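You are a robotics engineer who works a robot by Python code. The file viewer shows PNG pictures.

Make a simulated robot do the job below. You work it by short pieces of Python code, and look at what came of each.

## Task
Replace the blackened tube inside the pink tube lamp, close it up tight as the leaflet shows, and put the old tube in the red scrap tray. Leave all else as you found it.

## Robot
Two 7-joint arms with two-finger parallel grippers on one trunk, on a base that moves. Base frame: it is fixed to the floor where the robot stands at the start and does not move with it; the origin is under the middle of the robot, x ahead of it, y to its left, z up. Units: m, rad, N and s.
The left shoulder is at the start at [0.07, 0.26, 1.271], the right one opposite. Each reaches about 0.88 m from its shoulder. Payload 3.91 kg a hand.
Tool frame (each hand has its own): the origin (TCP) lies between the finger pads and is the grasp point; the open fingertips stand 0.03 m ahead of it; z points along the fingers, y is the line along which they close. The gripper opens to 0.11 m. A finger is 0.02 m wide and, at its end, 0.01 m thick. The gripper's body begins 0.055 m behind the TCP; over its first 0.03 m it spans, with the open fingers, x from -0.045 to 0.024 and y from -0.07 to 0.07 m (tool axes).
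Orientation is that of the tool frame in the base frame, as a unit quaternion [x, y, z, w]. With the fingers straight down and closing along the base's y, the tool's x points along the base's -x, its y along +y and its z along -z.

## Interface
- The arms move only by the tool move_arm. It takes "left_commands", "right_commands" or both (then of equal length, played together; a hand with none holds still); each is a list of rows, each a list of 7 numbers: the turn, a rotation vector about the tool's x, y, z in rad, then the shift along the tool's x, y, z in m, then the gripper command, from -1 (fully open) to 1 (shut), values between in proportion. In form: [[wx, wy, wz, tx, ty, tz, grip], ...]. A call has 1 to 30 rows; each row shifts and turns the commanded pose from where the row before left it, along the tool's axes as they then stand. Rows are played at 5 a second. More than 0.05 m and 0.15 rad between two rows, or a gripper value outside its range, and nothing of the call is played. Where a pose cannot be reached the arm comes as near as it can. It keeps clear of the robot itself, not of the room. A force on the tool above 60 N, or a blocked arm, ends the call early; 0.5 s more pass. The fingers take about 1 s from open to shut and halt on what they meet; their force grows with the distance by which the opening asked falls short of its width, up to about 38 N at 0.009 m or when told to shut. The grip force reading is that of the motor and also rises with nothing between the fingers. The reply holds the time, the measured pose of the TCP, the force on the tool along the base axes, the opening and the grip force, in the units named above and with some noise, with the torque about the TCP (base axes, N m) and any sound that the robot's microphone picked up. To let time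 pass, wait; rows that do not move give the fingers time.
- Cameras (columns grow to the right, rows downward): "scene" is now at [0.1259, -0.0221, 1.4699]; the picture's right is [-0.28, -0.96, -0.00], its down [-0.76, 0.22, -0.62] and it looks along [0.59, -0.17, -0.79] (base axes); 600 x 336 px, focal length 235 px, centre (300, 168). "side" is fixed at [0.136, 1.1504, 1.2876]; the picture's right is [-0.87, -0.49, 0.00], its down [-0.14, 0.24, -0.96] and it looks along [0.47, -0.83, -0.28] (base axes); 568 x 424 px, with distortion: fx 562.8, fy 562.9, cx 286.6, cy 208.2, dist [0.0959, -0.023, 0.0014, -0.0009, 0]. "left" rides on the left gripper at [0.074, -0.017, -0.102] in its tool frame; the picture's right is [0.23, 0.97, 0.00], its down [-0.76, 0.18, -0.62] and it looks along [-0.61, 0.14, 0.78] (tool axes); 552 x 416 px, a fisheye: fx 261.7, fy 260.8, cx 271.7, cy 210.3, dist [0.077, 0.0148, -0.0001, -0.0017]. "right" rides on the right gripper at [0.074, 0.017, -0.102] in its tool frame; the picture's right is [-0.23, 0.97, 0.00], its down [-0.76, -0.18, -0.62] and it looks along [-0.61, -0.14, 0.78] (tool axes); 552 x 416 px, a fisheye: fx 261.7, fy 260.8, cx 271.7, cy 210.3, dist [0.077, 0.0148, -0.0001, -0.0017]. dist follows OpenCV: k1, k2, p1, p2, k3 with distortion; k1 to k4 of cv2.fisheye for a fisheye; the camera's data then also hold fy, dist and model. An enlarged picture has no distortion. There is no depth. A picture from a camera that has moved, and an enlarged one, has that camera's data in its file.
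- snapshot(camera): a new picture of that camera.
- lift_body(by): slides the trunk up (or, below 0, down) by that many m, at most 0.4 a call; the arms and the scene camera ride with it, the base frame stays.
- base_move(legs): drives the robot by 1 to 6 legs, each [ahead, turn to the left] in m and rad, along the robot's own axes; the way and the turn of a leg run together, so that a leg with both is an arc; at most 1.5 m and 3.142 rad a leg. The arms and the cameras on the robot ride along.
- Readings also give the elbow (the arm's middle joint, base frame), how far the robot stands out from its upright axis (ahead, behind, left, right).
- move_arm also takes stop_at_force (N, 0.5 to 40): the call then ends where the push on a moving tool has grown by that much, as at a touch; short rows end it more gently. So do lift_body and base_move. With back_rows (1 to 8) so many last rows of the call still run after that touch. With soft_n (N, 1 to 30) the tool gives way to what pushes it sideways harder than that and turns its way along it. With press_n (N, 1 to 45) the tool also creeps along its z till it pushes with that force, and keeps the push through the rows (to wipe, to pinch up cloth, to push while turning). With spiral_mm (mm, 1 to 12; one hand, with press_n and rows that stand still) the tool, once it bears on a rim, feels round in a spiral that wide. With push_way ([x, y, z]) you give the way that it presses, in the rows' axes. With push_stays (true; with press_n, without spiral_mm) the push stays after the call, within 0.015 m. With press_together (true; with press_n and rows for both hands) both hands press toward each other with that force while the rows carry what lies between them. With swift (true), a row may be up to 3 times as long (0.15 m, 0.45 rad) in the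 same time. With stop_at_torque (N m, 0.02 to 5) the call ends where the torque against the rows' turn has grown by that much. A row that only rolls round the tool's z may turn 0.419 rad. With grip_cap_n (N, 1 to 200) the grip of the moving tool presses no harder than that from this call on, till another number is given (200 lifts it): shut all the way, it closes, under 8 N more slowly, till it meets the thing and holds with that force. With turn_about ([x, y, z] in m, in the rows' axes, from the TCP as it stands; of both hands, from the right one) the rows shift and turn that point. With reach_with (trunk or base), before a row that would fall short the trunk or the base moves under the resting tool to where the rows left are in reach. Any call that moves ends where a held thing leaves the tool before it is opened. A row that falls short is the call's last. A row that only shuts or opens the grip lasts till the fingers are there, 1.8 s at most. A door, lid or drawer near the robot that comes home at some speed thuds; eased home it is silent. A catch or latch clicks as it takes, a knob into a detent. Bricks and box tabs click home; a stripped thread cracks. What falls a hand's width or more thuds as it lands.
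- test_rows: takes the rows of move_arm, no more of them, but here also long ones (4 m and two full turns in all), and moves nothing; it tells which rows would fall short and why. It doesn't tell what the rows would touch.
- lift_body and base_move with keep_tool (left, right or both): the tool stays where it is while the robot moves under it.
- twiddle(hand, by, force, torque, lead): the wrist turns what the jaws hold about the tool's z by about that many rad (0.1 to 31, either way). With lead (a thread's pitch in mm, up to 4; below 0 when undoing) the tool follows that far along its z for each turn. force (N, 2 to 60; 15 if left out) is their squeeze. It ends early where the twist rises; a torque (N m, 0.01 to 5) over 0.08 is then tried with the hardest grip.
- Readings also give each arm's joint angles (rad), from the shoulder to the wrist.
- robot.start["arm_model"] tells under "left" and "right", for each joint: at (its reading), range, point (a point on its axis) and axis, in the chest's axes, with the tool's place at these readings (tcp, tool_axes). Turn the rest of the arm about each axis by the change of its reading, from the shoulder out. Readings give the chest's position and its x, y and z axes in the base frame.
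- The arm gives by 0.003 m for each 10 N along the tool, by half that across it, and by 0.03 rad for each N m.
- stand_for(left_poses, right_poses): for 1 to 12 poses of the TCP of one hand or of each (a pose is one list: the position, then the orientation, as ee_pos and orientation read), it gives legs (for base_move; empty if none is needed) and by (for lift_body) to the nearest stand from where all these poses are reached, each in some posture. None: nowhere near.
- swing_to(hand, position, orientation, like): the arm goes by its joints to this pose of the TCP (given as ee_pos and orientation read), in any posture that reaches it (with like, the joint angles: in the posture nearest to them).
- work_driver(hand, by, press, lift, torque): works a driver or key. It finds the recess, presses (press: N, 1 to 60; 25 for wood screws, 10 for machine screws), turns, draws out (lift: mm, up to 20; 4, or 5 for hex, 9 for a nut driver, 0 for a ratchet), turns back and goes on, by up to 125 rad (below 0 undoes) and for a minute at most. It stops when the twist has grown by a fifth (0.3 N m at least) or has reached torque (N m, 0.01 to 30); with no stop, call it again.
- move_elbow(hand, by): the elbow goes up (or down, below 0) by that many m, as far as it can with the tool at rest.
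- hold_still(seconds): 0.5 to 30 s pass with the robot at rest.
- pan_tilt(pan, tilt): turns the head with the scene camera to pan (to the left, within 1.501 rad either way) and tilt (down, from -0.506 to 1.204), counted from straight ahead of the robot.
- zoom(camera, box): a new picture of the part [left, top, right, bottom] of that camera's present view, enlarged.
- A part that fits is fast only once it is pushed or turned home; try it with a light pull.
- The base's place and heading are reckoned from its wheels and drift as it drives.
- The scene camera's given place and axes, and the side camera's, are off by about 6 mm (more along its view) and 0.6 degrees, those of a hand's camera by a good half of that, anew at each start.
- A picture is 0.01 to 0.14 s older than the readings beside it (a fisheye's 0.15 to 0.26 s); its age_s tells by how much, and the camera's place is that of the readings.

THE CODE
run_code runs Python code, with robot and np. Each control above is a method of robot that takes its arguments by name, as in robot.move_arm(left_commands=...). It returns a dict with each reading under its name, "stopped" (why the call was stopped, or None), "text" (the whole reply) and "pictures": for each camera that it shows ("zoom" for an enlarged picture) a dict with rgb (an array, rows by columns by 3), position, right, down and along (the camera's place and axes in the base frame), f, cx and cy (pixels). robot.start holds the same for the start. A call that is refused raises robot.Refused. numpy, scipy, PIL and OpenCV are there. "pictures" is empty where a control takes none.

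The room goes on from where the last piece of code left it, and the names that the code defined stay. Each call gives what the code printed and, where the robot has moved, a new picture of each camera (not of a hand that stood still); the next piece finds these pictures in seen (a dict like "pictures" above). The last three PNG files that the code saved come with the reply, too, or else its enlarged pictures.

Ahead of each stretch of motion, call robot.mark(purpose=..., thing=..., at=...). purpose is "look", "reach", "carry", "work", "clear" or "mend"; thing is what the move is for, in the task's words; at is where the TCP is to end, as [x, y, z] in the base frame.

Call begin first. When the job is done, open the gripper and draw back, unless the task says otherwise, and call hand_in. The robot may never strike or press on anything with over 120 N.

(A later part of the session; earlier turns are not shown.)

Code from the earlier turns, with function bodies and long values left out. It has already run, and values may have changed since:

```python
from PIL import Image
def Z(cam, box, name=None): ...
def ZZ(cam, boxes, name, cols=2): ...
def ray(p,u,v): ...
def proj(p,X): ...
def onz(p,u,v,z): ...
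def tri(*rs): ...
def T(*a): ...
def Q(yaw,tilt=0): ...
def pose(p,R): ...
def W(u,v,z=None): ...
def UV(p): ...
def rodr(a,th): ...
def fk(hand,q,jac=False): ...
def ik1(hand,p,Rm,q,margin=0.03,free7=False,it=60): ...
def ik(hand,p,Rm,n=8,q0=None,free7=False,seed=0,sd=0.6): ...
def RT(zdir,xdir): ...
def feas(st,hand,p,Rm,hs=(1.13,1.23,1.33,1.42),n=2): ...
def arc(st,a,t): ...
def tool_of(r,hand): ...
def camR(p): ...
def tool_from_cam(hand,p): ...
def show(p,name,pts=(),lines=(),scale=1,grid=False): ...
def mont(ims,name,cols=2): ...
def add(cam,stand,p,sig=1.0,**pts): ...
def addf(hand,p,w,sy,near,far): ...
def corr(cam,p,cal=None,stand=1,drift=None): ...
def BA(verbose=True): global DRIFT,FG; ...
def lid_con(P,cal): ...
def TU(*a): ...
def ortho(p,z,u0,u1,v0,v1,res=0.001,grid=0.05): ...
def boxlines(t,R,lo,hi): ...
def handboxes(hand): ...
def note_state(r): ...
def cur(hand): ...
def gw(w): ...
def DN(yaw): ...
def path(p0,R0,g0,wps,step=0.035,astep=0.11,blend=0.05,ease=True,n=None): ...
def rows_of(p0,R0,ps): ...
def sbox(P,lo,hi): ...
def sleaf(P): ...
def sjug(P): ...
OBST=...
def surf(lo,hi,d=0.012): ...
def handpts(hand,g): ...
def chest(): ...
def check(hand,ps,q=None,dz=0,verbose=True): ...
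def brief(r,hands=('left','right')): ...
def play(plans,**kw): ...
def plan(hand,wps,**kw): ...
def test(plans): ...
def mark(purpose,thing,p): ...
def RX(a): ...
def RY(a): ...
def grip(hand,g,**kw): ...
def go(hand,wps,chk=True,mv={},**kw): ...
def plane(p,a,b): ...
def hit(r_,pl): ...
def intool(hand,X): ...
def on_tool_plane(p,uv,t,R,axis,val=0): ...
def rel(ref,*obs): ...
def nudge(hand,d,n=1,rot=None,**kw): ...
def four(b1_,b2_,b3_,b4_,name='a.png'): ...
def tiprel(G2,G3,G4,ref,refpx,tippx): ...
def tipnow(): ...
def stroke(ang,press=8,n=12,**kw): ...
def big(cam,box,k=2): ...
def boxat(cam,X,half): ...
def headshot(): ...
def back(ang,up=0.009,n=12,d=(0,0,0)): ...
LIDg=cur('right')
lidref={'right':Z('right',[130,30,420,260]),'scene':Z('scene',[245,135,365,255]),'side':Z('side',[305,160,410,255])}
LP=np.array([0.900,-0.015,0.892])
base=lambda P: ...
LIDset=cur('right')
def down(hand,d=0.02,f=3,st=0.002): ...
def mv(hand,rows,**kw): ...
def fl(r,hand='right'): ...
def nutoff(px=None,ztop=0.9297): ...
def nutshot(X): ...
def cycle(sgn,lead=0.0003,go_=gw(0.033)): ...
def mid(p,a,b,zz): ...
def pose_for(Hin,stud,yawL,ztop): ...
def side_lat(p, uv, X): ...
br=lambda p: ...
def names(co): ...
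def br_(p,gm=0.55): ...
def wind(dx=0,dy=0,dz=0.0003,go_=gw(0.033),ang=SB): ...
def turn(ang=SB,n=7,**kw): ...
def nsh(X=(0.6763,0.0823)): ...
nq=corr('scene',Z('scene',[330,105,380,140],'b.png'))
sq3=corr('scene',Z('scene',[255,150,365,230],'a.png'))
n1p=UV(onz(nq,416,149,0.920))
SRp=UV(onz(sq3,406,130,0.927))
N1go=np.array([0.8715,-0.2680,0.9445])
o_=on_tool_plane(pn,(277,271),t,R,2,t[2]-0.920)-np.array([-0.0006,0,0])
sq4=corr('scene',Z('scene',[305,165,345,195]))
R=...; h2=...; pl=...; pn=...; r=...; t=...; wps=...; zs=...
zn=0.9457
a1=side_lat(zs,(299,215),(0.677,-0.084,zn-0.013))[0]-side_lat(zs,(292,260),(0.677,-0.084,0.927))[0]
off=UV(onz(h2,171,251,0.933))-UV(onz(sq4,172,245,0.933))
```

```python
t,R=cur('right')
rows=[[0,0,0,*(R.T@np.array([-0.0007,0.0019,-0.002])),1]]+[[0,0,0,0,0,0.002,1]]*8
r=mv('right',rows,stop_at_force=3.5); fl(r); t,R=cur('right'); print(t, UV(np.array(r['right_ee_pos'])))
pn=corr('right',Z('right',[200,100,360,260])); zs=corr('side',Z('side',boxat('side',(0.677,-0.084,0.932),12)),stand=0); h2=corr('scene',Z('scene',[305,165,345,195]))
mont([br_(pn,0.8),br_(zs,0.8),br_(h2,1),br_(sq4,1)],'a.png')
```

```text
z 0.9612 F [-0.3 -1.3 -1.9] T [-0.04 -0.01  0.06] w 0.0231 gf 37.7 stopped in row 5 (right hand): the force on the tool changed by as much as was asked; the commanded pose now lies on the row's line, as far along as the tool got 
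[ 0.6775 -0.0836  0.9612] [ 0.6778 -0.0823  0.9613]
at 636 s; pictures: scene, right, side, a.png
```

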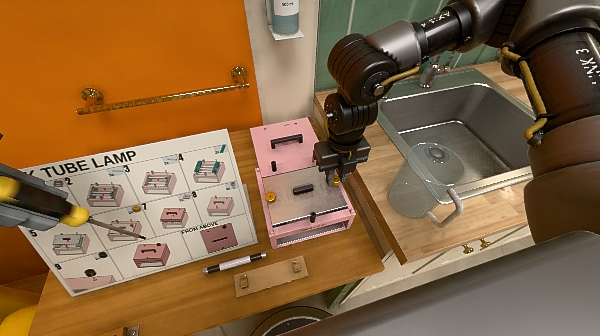

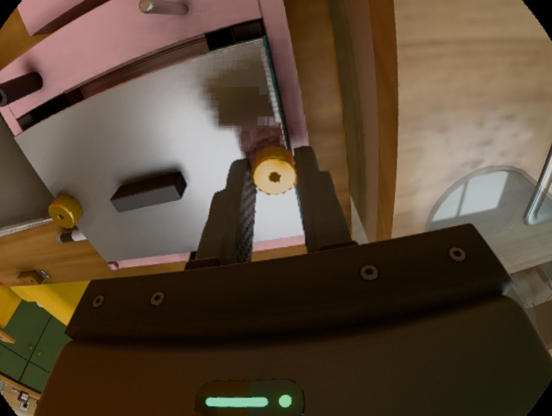

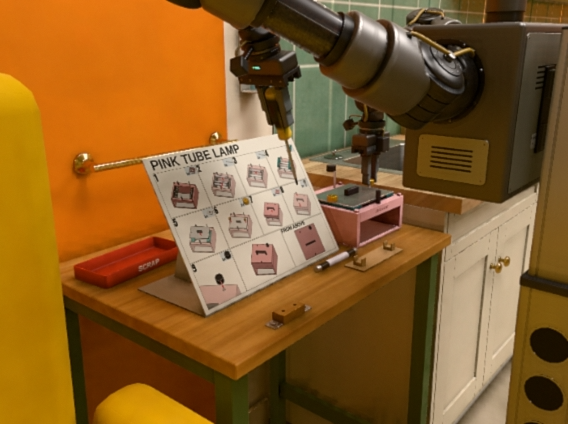

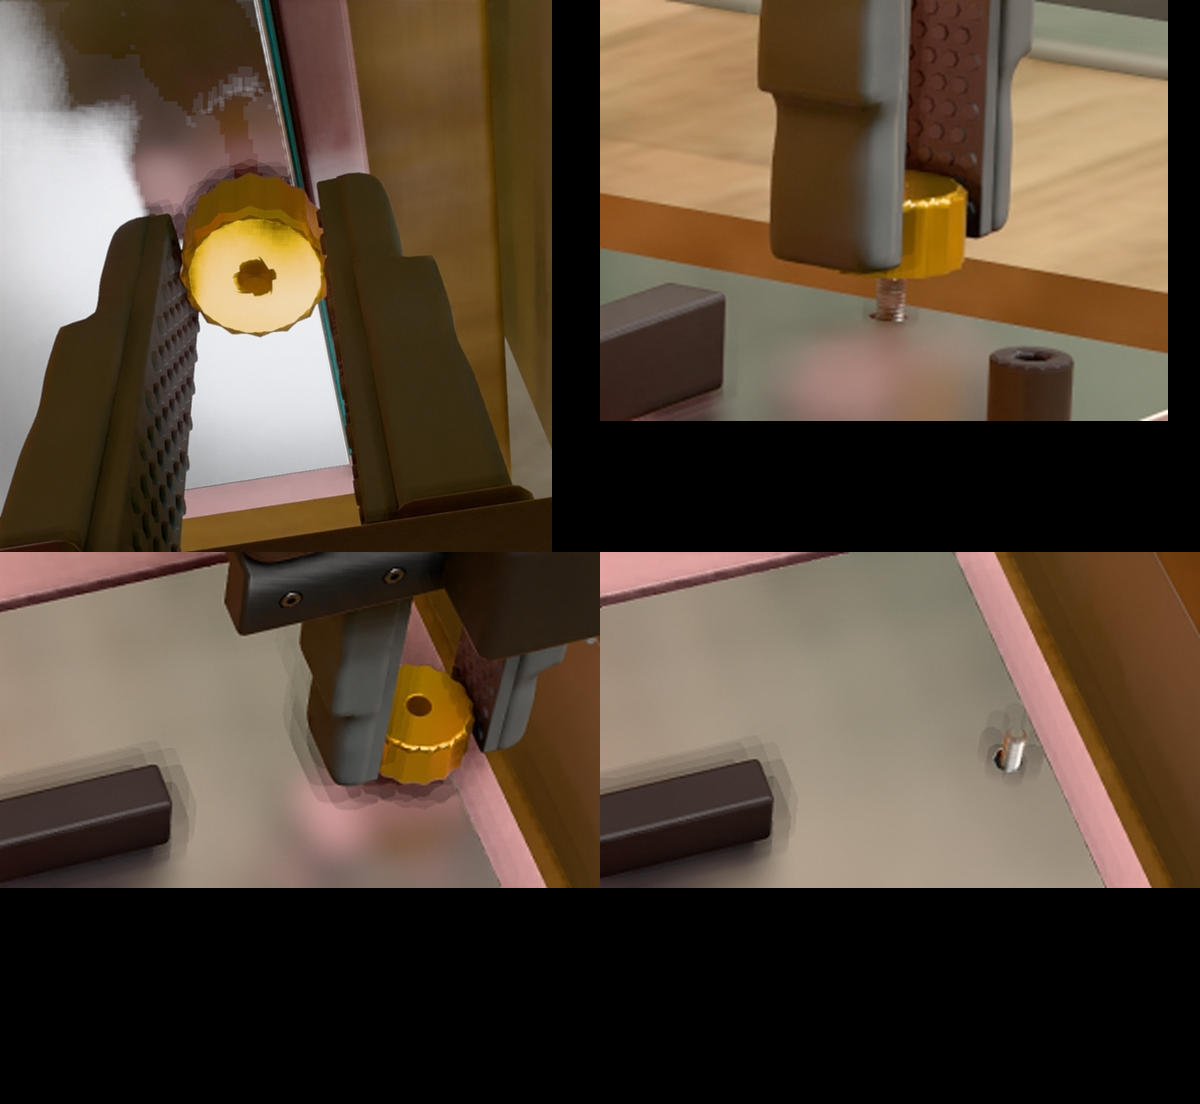

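```python
print('nut',UV(onz(h2,419,154,0.9395)))
t,R=cur('right'); d_=R.T@np.array([-0.0003,-0.0006,0])
rows=[[0,0,0,d_[0],d_[1],0,1]]+[[0,0,0,0,0,0.0012,1]]*5+[[0,0,0,0,0,0,1]]*2
r=mv('right',rows,press_n=3); fl(r); t,R=cur('right'); print(t, UV(np.array(r['right_ee_pos'])),r['time'])
pn=corr('right',Z('right',[200,100,360,260])); i1=nsh((0.677,-0.084))
mont([br_(pn,0.8),i1],'a.png')
```

```text
nut [ 0.6754 -0.0835  0.9395]
z 0.9542 F [-0.8 -0.6  5.4] T [0.01 0.03 0.  ] w 0.0231 gf 38.1 None 
[ 0.677  -0.0837  0.9542] [ 0.6761 -0.0825  0.9566] 638.2
at 638 s; pictures: scene, right, side, a.png
```

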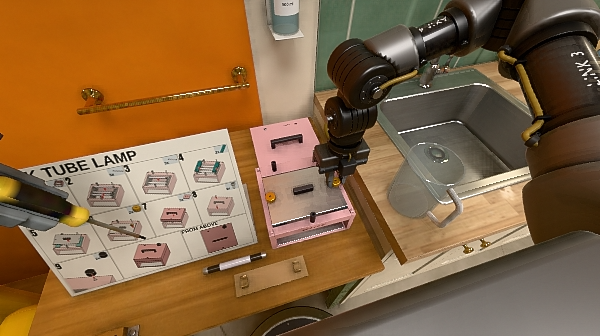

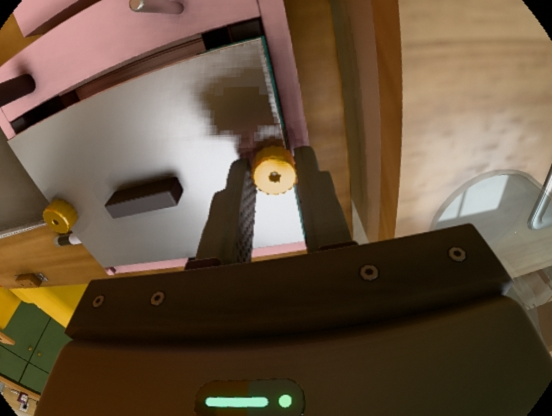

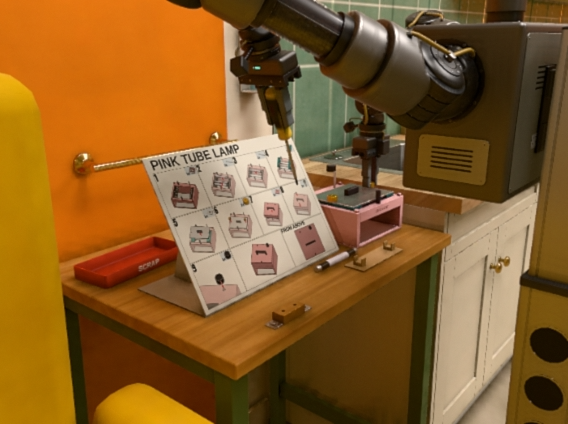

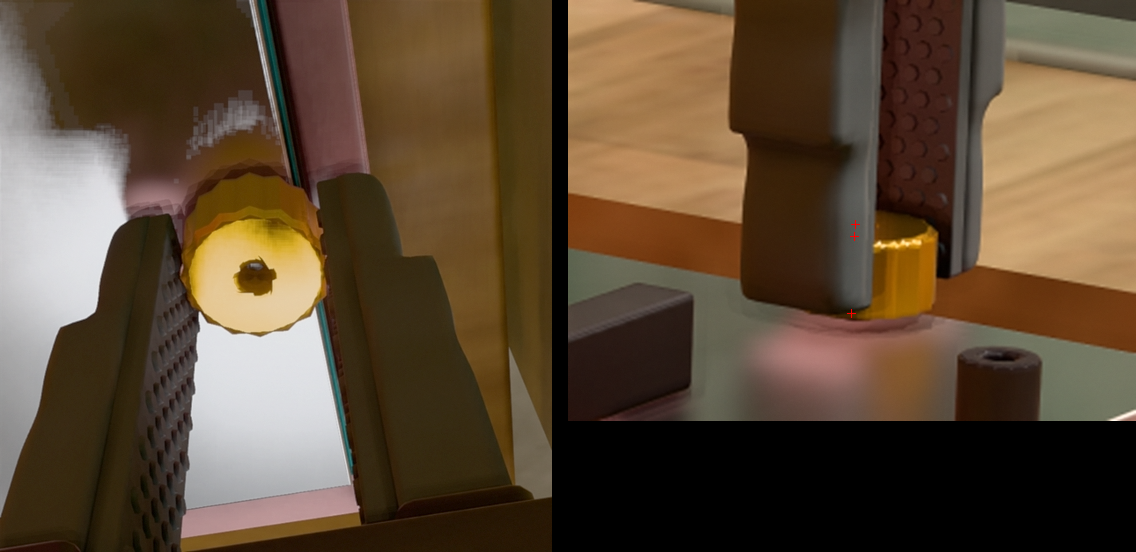

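```python
t,R=cur('right')
ps=[(t,DN(y_),gw(0.033)) for y_ in np.linspace(180,25,8)]+[(t,DN(y_),gw(0.033)) for y_ in np.linspace(25,285,14)]
ps=[(W(*p_) if False else p_,R_,g_) for p_,R_,g_ in ps]; check('right',ps)
mark('work','thumb nut',(0.677,-0.084,0.952))
r=mv('right',[[0,0,2.7/8,0,0,0,1]]*8,press_n=3); fl(r); print(r['right_joint angles'])
SC=4.4
def wind2(dx=0,dy=0,dz=0.0,go_=gw(0.033),ang=SC,n=11):
    return mv('right',[[0,0,0,0,0,0,go_]]+[[0,0,-ang/n,0,0,0,go_]]*n)
r=wind2(); t,R,pn=nutoff(); print(t,R[:,0],r['right_joint angles']); i2=nsh((0.677,-0.084))
mont([br_(pn,0.8),i2],'a.png')
```

```text
right 22 rows; ik fails [] q end [ 1.87  0.5  -2.03  2.21 -1.17  0.03 -1.75] elbow [ 0.659 -0.299  1.312] near {('lamp', 'finger'): (0.008, 21), ('jug', 'cam'): (0.021, 11)}
z 0.9538 F [-1.1 -0.  -0.7] T [ 0.02 -0.01  0.02] w 0.0231 gf 37.8 None 
[1.759, 0.536, -1.857, 2.211, -1.323, 0.016, 2.784]
[ 0.6772 -0.0839  0.9546] [-0.1357  0.9907 -0.0033] [1.885, 0.487, -2.051, 2.213, -1.148, 0.033, -1.613]
at 644 s; pictures: scene, right, side, a.png
```

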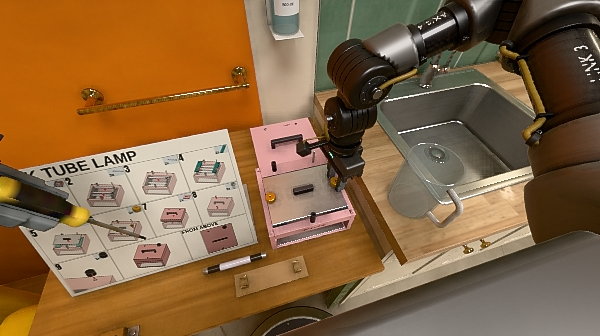

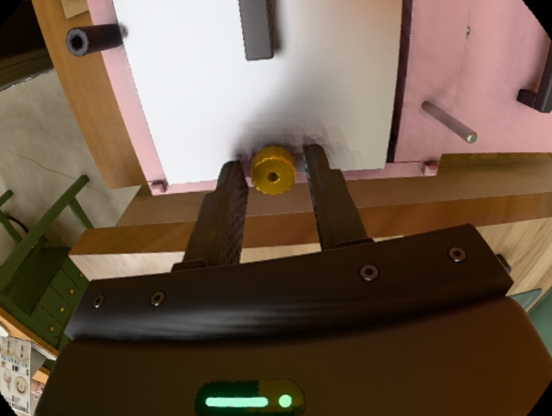

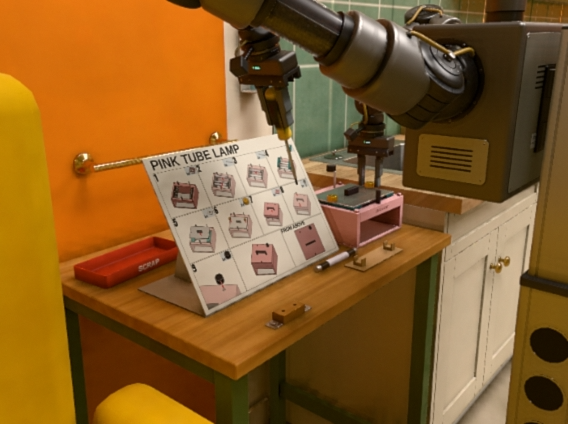

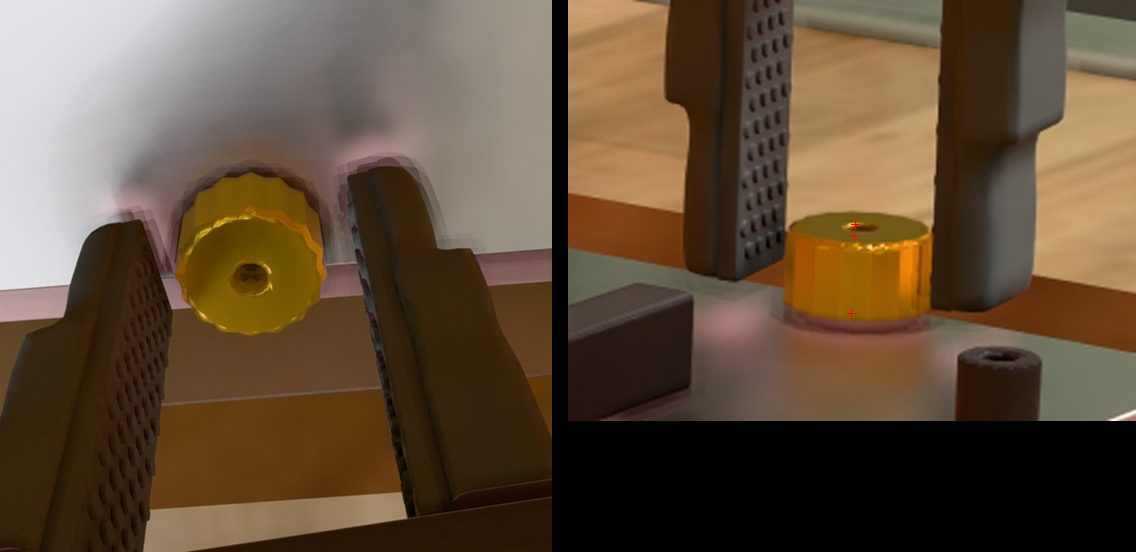

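```python
ims_=[i2]
def turn2(ang=SC,n=11,lead=0.0005,dy=0,**kw):
    r=mv('right',[[0,0,0,0,dy,0,1]]+[[0,0,ang/n,0,0,lead/n,1]]*n,**kw); fl(r); return r
for k_ in range(3):
    r=turn2(dy=-0.0004 if k_==0 else 0,stop_at_torque=0.15)
    if r['stopped']: break
    r=wind2(); t,R,pn=nutoff(); print(t,r['time']); ims_.append(nsh((0.677,-0.084)))
if not r['stopped']:
    r=mv('right',[[0,0,0,0,0,0,1]]+[[0,0,0.4,0,0,0.00005,1]]*6+[[0,0,0.25,0,0,0,1],[0,0,0.15,0,0,0,1]]+[[0,0,0.08,0,0,0,1]]*19,stop_at_torque=0.22); fl(r)
t,R,pn=nutoff(); print(t,R[:,0],r['right_joint angles'],r['time']); ims_.append(nsh((0.677,-0.084)))
mont([i.crop((134,120,434,360)) for i in ims_]+[br_(pn,0.8).crop((104,150,404,390))],'a.png',cols=3)
```

```text
z 0.9539 F [ 1.9 -1.   0.1] T [-0.03 -0.03  0.05] w 0.0241 gf 37.9 None 
[ 0.6775 -0.0844  0.9534] 650.3
z 0.9527 F [3.  3.5 0.2] T [0.26 0.01 0.04] w 0.0234 gf 38.8 None 
[ 0.6763 -0.0834  0.9526] 656.5
z 0.9527 F [-0.4  0.7  0.4] T [-0.03  0.02 -0.05] w 0.0238 gf 37.8 None 
[ 0.6752 -0.0831  0.9532] 663.1
z 0.9528 F [0.6 2.7 0.1] T [ 0.04 -0.03 -0.08] w 0.0235 gf 37.8 stopped in row 18 (right hand): the torque grew by the amount asked; the commanded pose is now the measured one 
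[ 0.6747 -0.0829  0.9528] [-0.1554 -0.9878 -0.0059] [1.831, 0.513, -1.983, 2.213, -1.206, 0.014, 1.812] 669.3
at 669 s; pictures: scene, right, side, a.png
```

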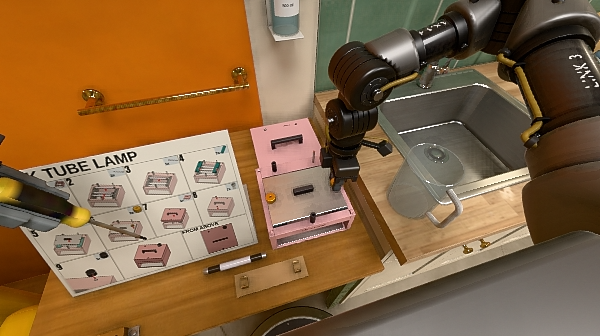

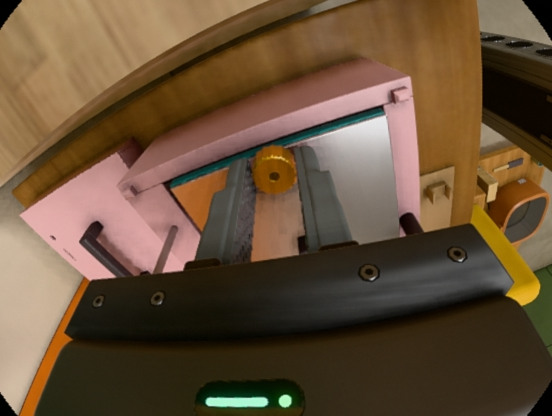

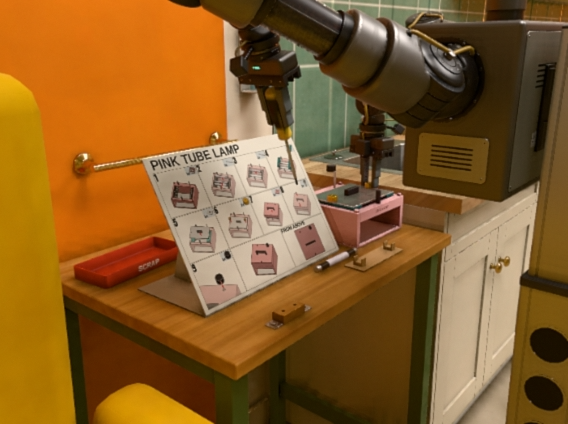

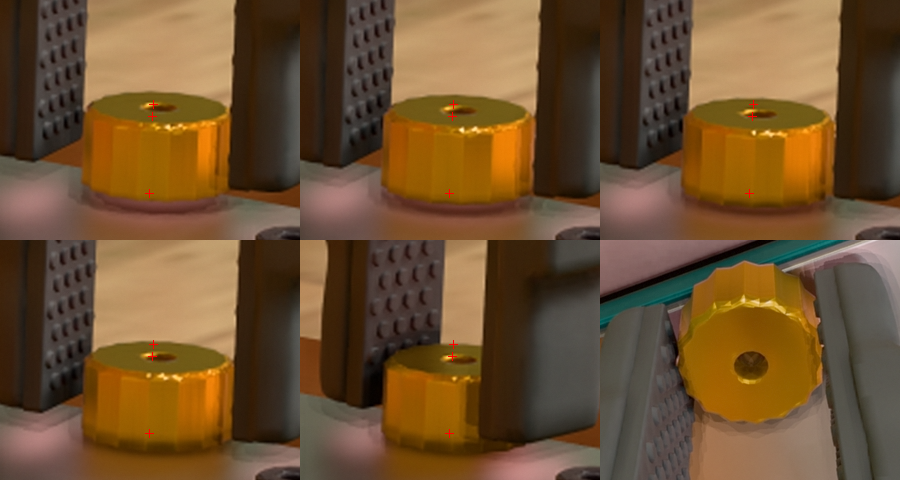

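```python
r=mv('right',[[0,0,0.03,0,0,0,1]]*10,stop_at_torque=0.48); fl(r); t,R=cur('right'); print(t,R[:,0],r['right_joint angles'],r['time'])
t,R,pn2=nutoff()
mont([br_(x,0.6).crop((154,150,354,350)).resize((560,560),Image.LANCZOS) for x in (pn,pn2)],'a.png')
print(LIDset,LIDg,type(lidref), lidref.keys() if isinstance(lidref,dict) else len(lidref))
ims_=[Image.fromarray(x['rgb']) for x in (lidref.values() if isinstance(lidref,dict) else lidref) if isinstance(x,dict)]
if ims_: mont(ims_,'b.png')
else: Image.fromarray(lidref['rgb']).save('b.png')
```

```text
z 0.9528 F [-0.7  2.2  0.3] T [-0.01  0.02  0.19] w 0.0242 gf 37.6 None 
[ 0.6752 -0.0851  0.9528] [-0.4349 -0.9005 -0.003 ] [1.82, 0.517, -1.969, 2.213, -1.222, 0.014, 2.105] 673.2
(array([ 0.9012, -0.0135,  0.8912]), array([[ 0.0013, -1.    , -0.0017],
       [-1.    , -0.0013, -0.0014],
       [ 0.0014,  0.0017, -1.    ]])) (array([ 0.6776, -0.002 ,  0.9807]), array([[ 0.0025, -1.    , -0.0029],
       [-1.    , -0.0025, -0.0027],
       [ 0.0027,  0.0029, -1.    ]])) <class 'dict'> dict_keys(['right', 'scene', 'side'])
at 673 s; pictures: scene, right, side, a.png, b.png
```

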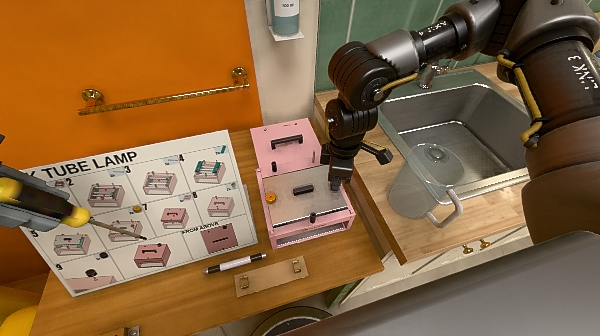

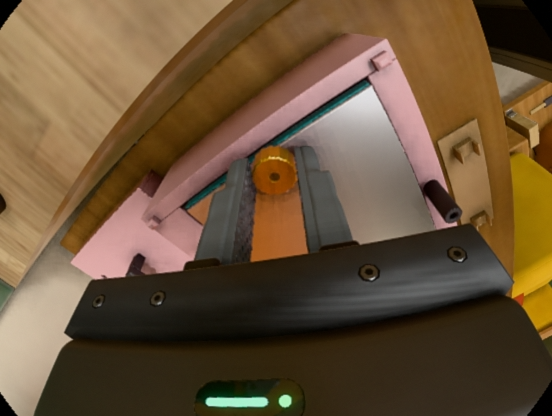

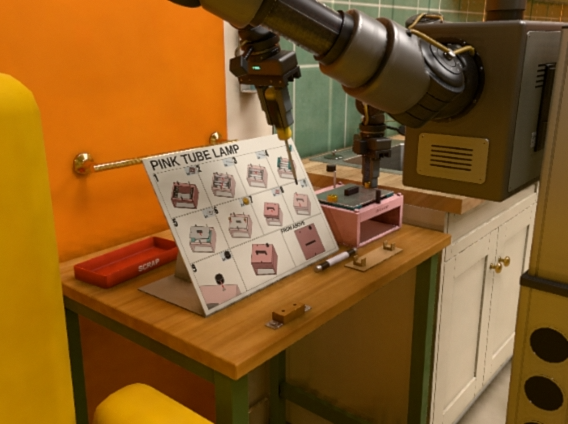

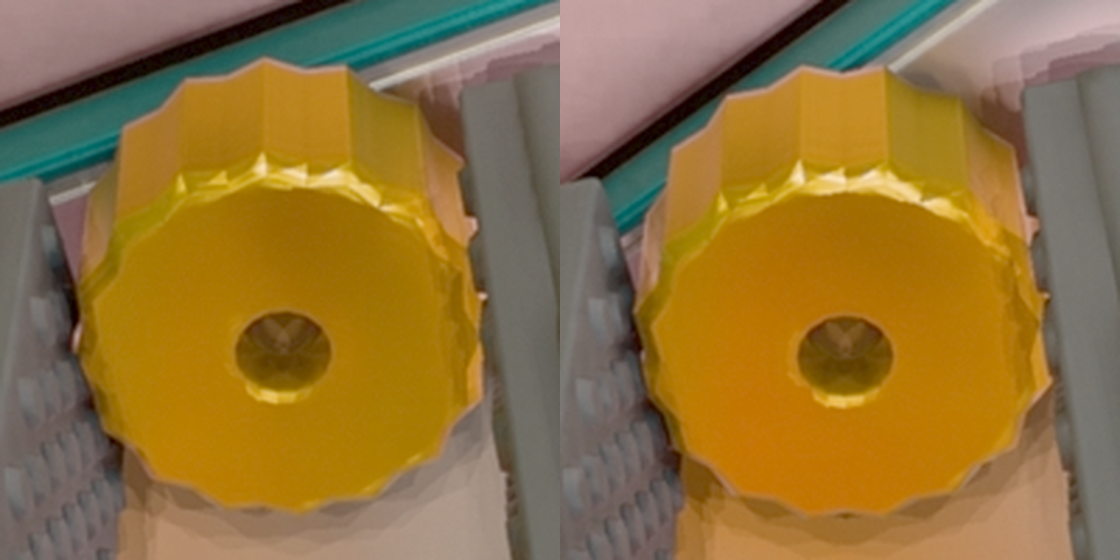

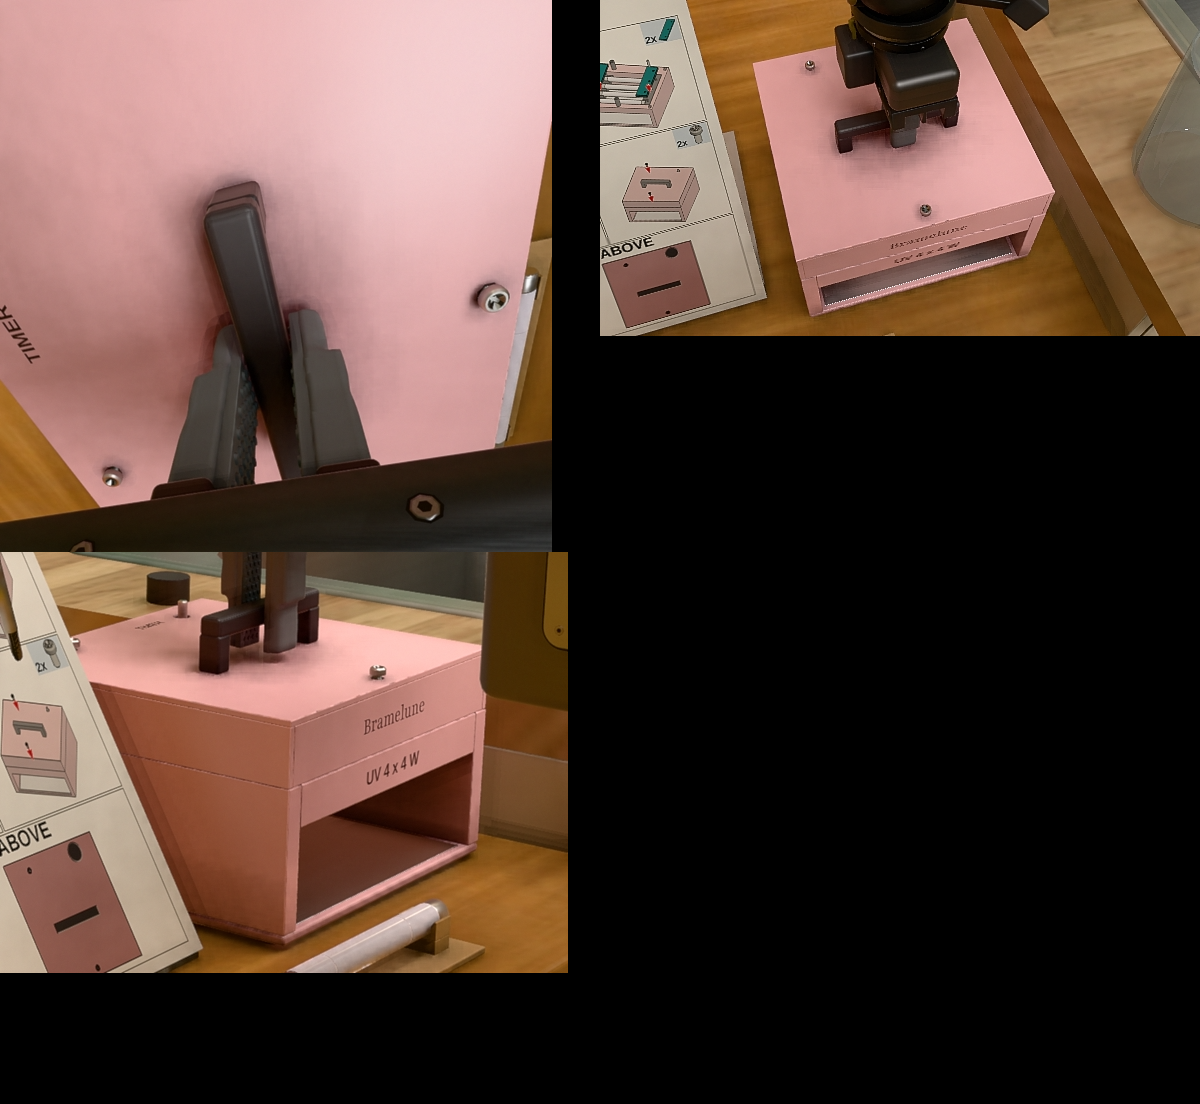

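```python
mark('clear','thumb nut',(0.676,-0.084,0.99))
r=mv('right',[[0,0,0,0,0,0,gw(0.036)]]); fl(r)
t,R=cur('right')
LDgo=np.array([0.9012,-0.0135,0.8925])
wps=[((t[0],t[1],1.012),None,None,0.025),((0.80,-0.045,1.02),DN(80),None,0.04),((0.899,-0.015,1.0),DN(90),None,0.04),(LDgo,None)]
pl=plan('right',wps,step=0.035,astep=0.13); check('right',pl[2])
mark('reach','lid',LDgo)
r=play({'right':pl}); t,R=cur('right'); print(t,R)
ga=corr('right',Z('right',[140,20,420,300])); sl=corr('scene',Z('scene',[250,110,370,250])); 
mont([Image.fromarray(x['rgb']) for x in (ga,lidref['right'],sl)],'a.png'); print([(x['f'],x['cx'],x['cy']) for x in (ga,lidref['right'])])
```

```text
z 0.9532 F [-0.2  0.3 -1. ] T [-0.03 -0.03 -0.01] w 0.0358 gf 0.1 None 
right 13 rows; ik fails [] q end [ 1.66  0.03 -2.2   0.96 -1.08  0.42  1.  ] elbow [ 0.703 -0.13   1.24 ] near {('jug', 'cam'): (0.025, 0), ('lamp', 'finger'): (0.018, 0), ('lid', 'finger'): (0.008, 12)}
t 677.0 stopped None chest z 1.2183
  right [ 0.9006 -0.0122  0.8933] F [-1.1  0.2 -0.3] T [ 0.01 -0.02 -0.05] w 0.0358 gf 0.0 q [1.686, 0.03, -2.229, 0.993, -1.059, 0.436, 1.044]
  > right joints allow a turn about the tool's z of: [2.269, -4.189]
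[ 0.9018 -0.0136  0.8912] [[-0.0008 -1.      0.0045]
 [-1.      0.0007 -0.0052]
 [ 0.0052 -0.0045 -1.    ]]
[(408.8, 256.4, 386.8), (399.1, 268.3, 406.8)]
at 677 s; pictures: scene, right, side, a.png
```

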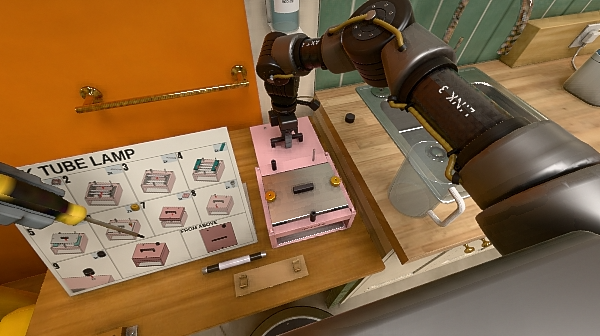

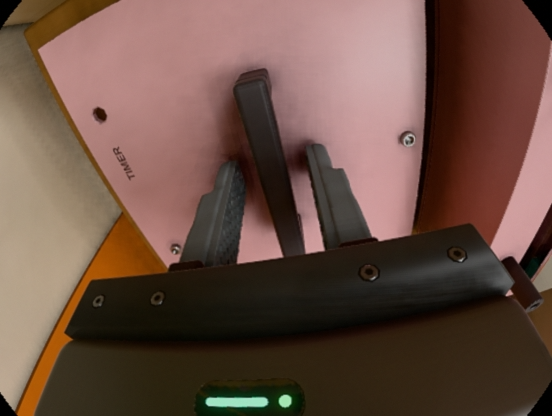

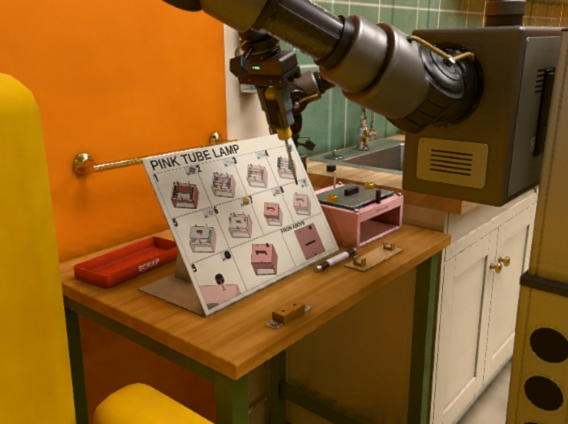

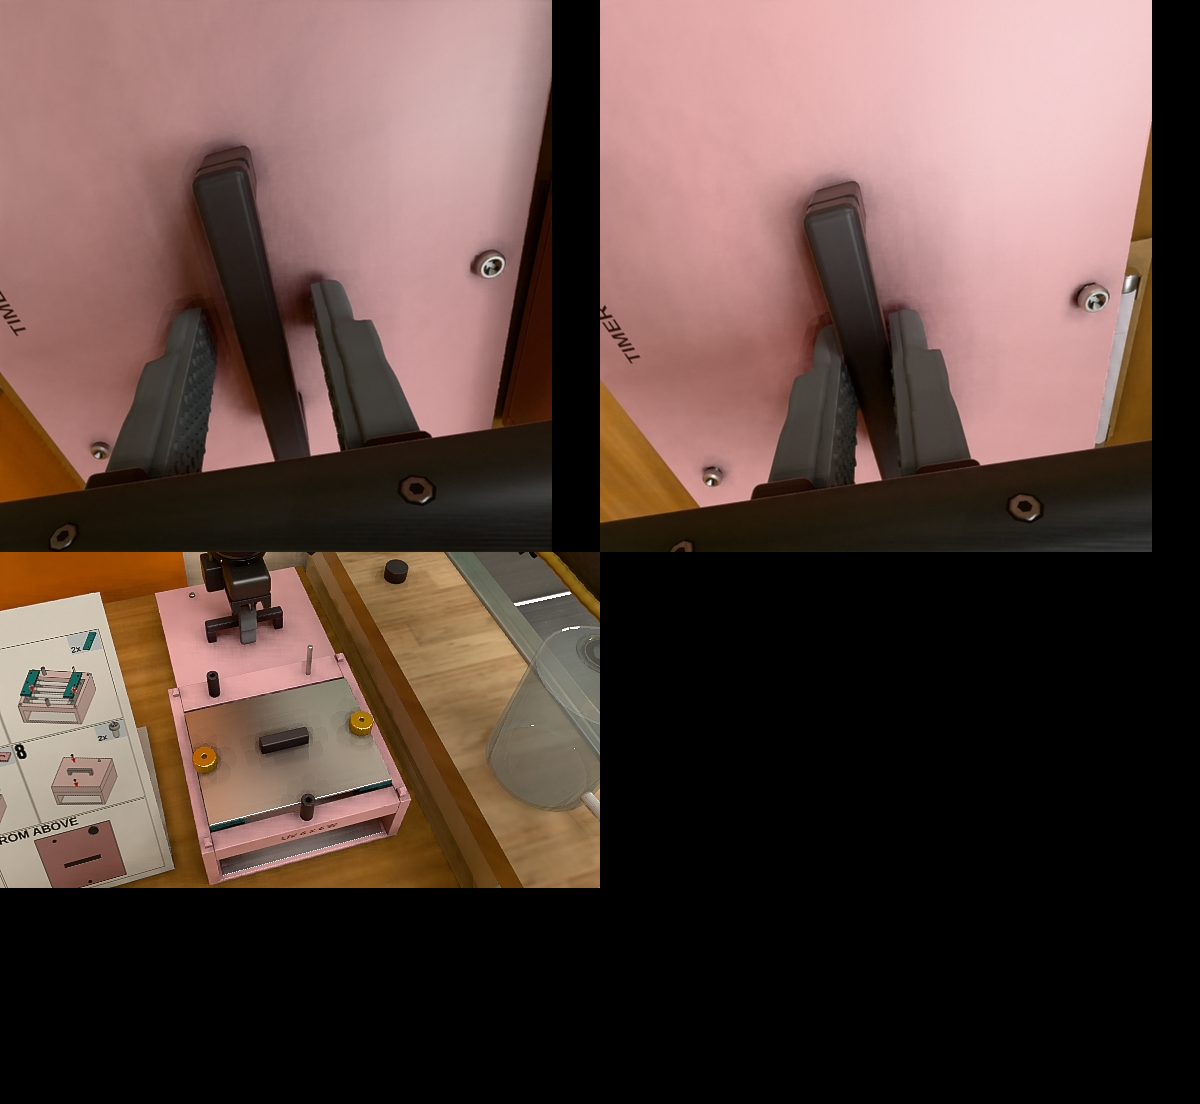

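```python
r=mv('right',[[0,0,0,0,0,0,1]]); fl(r); t,R=cur('right'); print(t); tL,RL=t.copy(),R.copy()
ga=corr('right',Z('right',[140,20,420,300])); gh=corr('right',Z('right',[70,85,130,145])); gf=corr('right',Z('right',[380,110,440,170])); gr=corr('right',Z('right',[150,220,210,280]))
mont([br_(x,0.9) for x in (ga,gh,gf,gr)],'a.png')
sa=corr('scene',Z('scene',[255,140,335,185])); sb=corr('scene',Z('scene',[265,195,365,250])); sd=corr('side',Z('side',boxat('side',(0.68,0,0.92),42)),stand=0)
mont([br_(x,1) for x in (sa,sb,sd)],'b.png')
```

```text
z 0.8925 F [-0.2  0.2  0.2] T [ 0.23  0.11 -0.01] w 0.0135 gf 37.7 None 
[ 0.9006 -0.0122  0.8925]
at 678 s; pictures: scene, right, side, a.png, b.png
```

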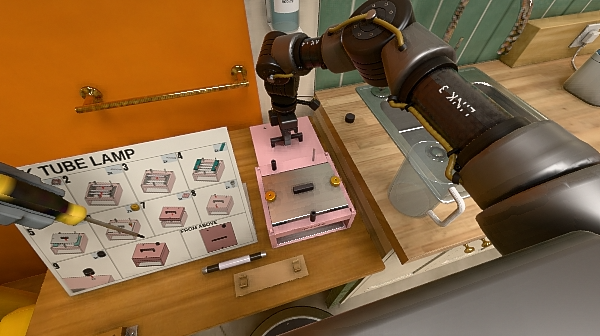

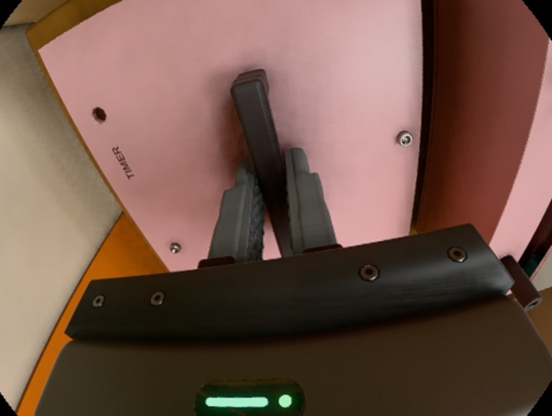

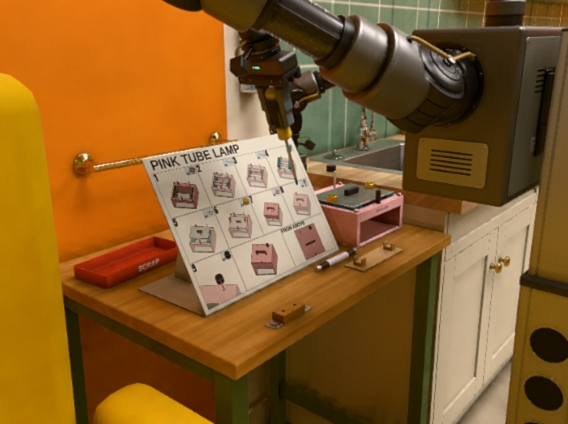

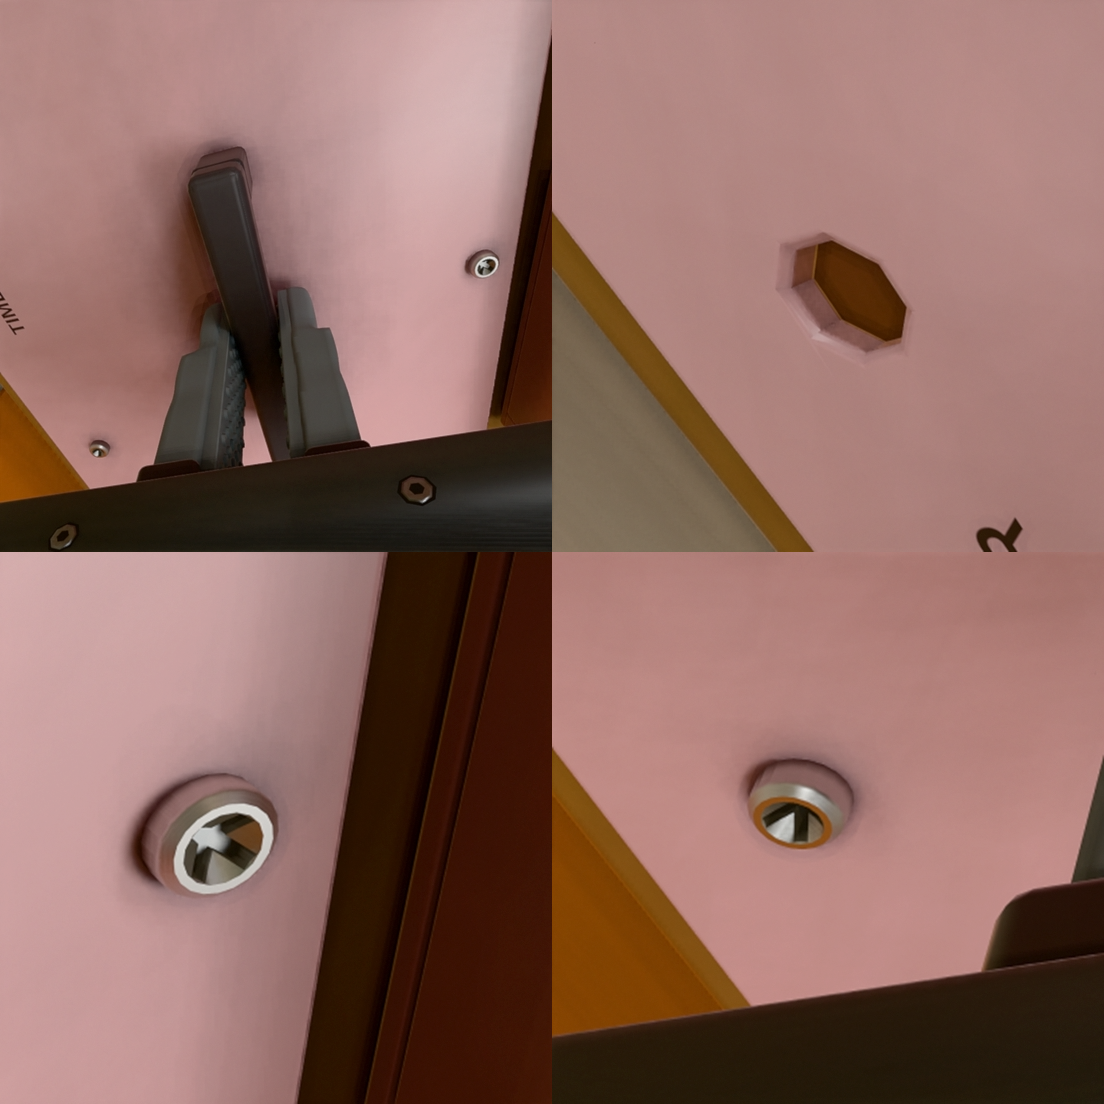

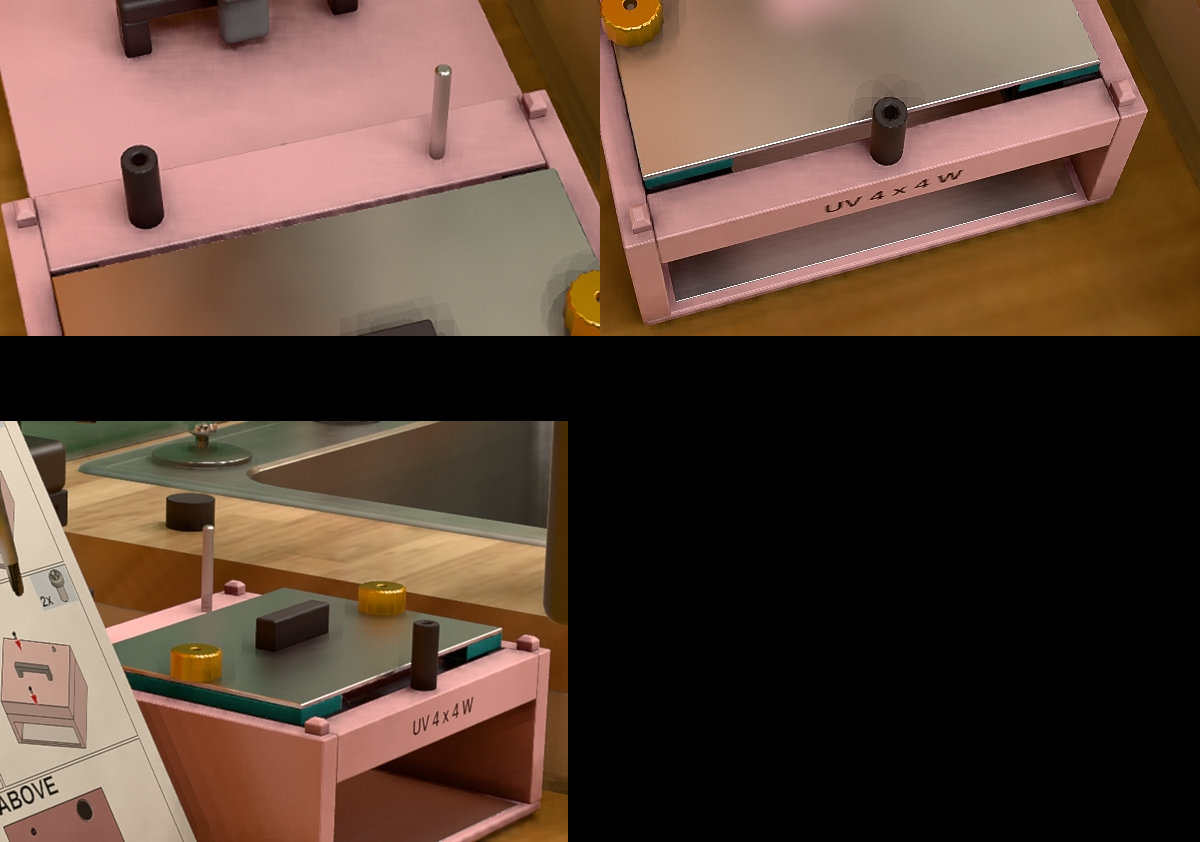

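```python
hzL=0.0383
inF=on_tool_plane(gf,(223,296),tL,RL,2,hzL-0.004); inR=on_tool_plane(gr,(241,271),tL,RL,2,hzL-0.004); inH=on_tool_plane(gh,(296,293),tL,RL,2,hzL)
print('in hand',inF,inR,inH)
for nm,P_ in (('corr',corr('right',lidref['right'])),('raw',lidref['right'])):
    a_=on_tool_plane(P_,(496,300),LIDg[0],LIDg[1],2,0.0375-0.0052); b_=on_tool_plane(P_,(113,479),LIDg[0],LIDg[1],2,0.0375-0.0052)
    print(nm,a_,b_,LIDg[0]+LIDg[1]@a_,LIDg[0]+LIDg[1]@b_)
pR=UV(onz(sa,139,158,0.939)); pS=UV(onz(sa,443,70,0.953)); pF=UV(onz(sb,290,112,0.939))
print('posts',pF,pR,pS, 'tri',TU((sb,290,112),(sd,426,202)),TU((sa,443,70),(sd,208.5,106)))
A_=np.array([inF,inR,inH])[:,:2]; B_=np.array([pF,pR,pS])[:,:2]
from scipy.optimize import least_squares as lsq_
f_res=lambda x:((DN(x[2])[:2,:2]@A_.T).T+x[:2]-B_).ravel()
so=lsq_(f_res,[0.678,0,90]); print(so.x,so.fun.round(4))
print('pegs',UV(onz(sb,40,213,0.912)),UV(onz(sb,524,90,0.912)),UV(onz(sa,27,209,0.912)),UV(onz(sa,535,99,0.912)))
```

```text
in hand [0.0006 0.0762 0.0343] [-0.0538 -0.0898  0.0343] [ 0.0553 -0.0904  0.0383]
corr [-0.0025  0.0767  0.0323] [-0.0571 -0.0912  0.0323] [0.6008 0.0001 0.9486] [0.7685 0.0552 0.9479]
raw [-0.0014  0.0824  0.0323] [-0.0577 -0.0939  0.0323] [ 0.5952 -0.0009  0.9486] [0.7712 0.0558 0.9479]
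posts [0.5995 0.0003 0.939 ] [0.7691 0.0534 0.939 ] [ 0.7672 -0.0565  0.953 ] tri (array([0.5998, 0.0005, 0.939 ]), [0.0003, 0.0003]) (array([ 0.7679, -0.0567,  0.9524]), [0.0002, 0.0002])
[ 0.6773  0.0002 89.2142] [ 0.0016  0.0003 -0.0013 -0.0006 -0.0003  0.0002]
pegs [0.5986 0.0971 0.912 ] [ 0.5953 -0.0969  0.912 ] [0.7793 0.0945 0.912 ] [ 0.7781 -0.099   0.912 ]
at 678 s; pictures: none, as the robot has not moved
```

```python
OBST.pop('lid',None)
Rl=DN(89.3); tgL=np.array([0.6773,0.0,0.9815]); hovL=np.array([0.6773,0.0,1.003])
wps=[((0.899,-0.012,1.058),None,None,0.03),((0.680,-0.001,1.062),Rl,None,0.03),(hovL,Rl)]
pl=plan('right',wps,step=0.03); check('right',pl[2])
LPt=np.array(LP) if np.array(LP).ndim==2 else None
print(None if LPt is None else (LPt.min(0),LPt.max(0)))
for on,of in OBST.items():
    dm=[of(LPt@R_.T+p_).min() for p_,R_,g_ in pl[2]]
    if min(dm[2:])<0.03: print(on,np.round(dm,3))
```

```text
right 17 rows; ik fails [] q end [ 1.93  0.3  -1.87  2.14 -1.23  0.19  1.84] elbow [ 0.675 -0.227  1.34 ] near {('wall', 'w2'): (0.016, 5), ('wall', 'fore'): (0.019, 5), ('wall', 'body'): (0.026, 5), ('wall', 'wrist'): (0.027, 6)}
None
Traceback (most recent call last):
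  File "code178", line 8, in <module>
    dm=[of(LPt@R_.T+p_).min() for p_,R_,g_ in pl[2]]
           ~~~^~~~~
ValueError: matmul: Input operand 0 does not have enough dimensions (has 0, gufunc core with signature (n?,k),(k,m?)->(n?,m?) requires 1)
at 678 s; pictures: none, as the robot has not moved
```

```python
LPt=np.array([[x_,y_,z_] for x_ in np.linspace(-0.106,0.106,9) for y_ in np.linspace(-0.112,0.089,9) for z_ in (0.038,0.0758) if abs(x_)>0.1 or y_<-0.11 or y_>0.088])
wps=[((0.892,-0.012,0.96),None,None,0.03),((0.888,-0.012,1.056),None,None,0.03),((0.680,-0.001,1.060),Rl,None,0.03),(hovL,Rl)]
pl=plan('right',wps,step=0.03); check('right',pl[2])
for on,of in OBST.items():
    dm=[of(LPt@R_.T+p_).min() for p_,R_,g_ in pl[2]]
    if min(dm[2:])<0.03: print(on,np.round(dm,3))
print(np.array([p_ for p_,_,_ in pl[2]]).round(3))
```

```text
right 16 rows; ik fails [] q end [ 1.93  0.3  -1.87  2.14 -1.23  0.19  1.84] elbow [ 0.675 -0.226  1.34 ] near {('wall', 'w2'): (0.023, 5), ('wall', 'fore'): (0.029, 5)}
lamp [0.022 0.02  0.016 0.014 0.021 0.046 0.063 0.064 0.065 0.065 0.066 0.067
 0.065 0.042 0.021 0.011]
posts [0.052 0.038 0.031 0.029 0.028 0.03  0.028 0.033 0.054 0.058 0.06  0.052
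 0.042 0.02  0.005 0.006]
[[ 0.899 -0.012  0.902]
 [ 0.897 -0.012  0.924]
 [ 0.893 -0.012  0.952]
 [ 0.891 -0.012  0.981]
 [ 0.89  -0.012  1.01 ]
 [ 0.887 -0.012  1.038]
 [ 0.866 -0.011  1.056]
 [ 0.837 -0.009  1.057]
 [ 0.809 -0.008  1.058]
 [ 0.78  -0.006  1.058]
 [ 0.751 -0.005  1.059]
 [ 0.723 -0.003  1.059]
 [ 0.694 -0.002  1.057]
 [ 0.679 -0.001  1.035]
 [ 0.678 -0.     1.013]
 [ 0.677  0.     1.003]]
at 678 s; pictures: none, as the robot has not moved
```

```python
hovL=np.array([0.6773,0.0,1.021])
wps=[((0.892,-0.012,0.96),None,None,0.03),((0.888,-0.012,1.056),None,None,0.03),((0.679,-0.001,1.060),Rl,None,0.025),(hovL,Rl)]
pl=plan('right',wps,step=0.03)
mark('carry','lid',tgL)
r=play({'right':pl}); t,R=cur('right'); print(t,R)
h1=corr('right',Z('right',[70,85,130,145])); h2=corr('scene',Z('scene',[245,130,375,255])); h3=corr('side',Z('side',boxat('side',(0.66,0,0.94),48)),stand=0); h4=corr('right',Z('right',[140,20,420,300]))
mont([br_(x,0.9) for x in (h1,h2,h3,h4)],'a.png')
h5=corr('scene',Z('scene',[262,185,362,245],'b.png'))
```

```text
t 681.4 stopped None chest z 1.2188
  right [ 0.6761 -0.0021  1.0253] F [ 0.2 -0.5 -2.3] T [0.02 0.04 0.01] w 0.0134 gf 37.9 q [2.023, 0.304, -1.918, 2.152, -1.159, 0.251, 1.838]
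  > right joints allow a turn about the tool's z of: [1.047, -4.887]
[ 0.678  -0.0019  1.0233] [[-0.0127 -0.9999 -0.0042]
 [-0.9999  0.0127  0.0054]
 [-0.0054  0.0043 -1.    ]]
at 681 s; pictures: scene, right, side, a.png, b.png
```

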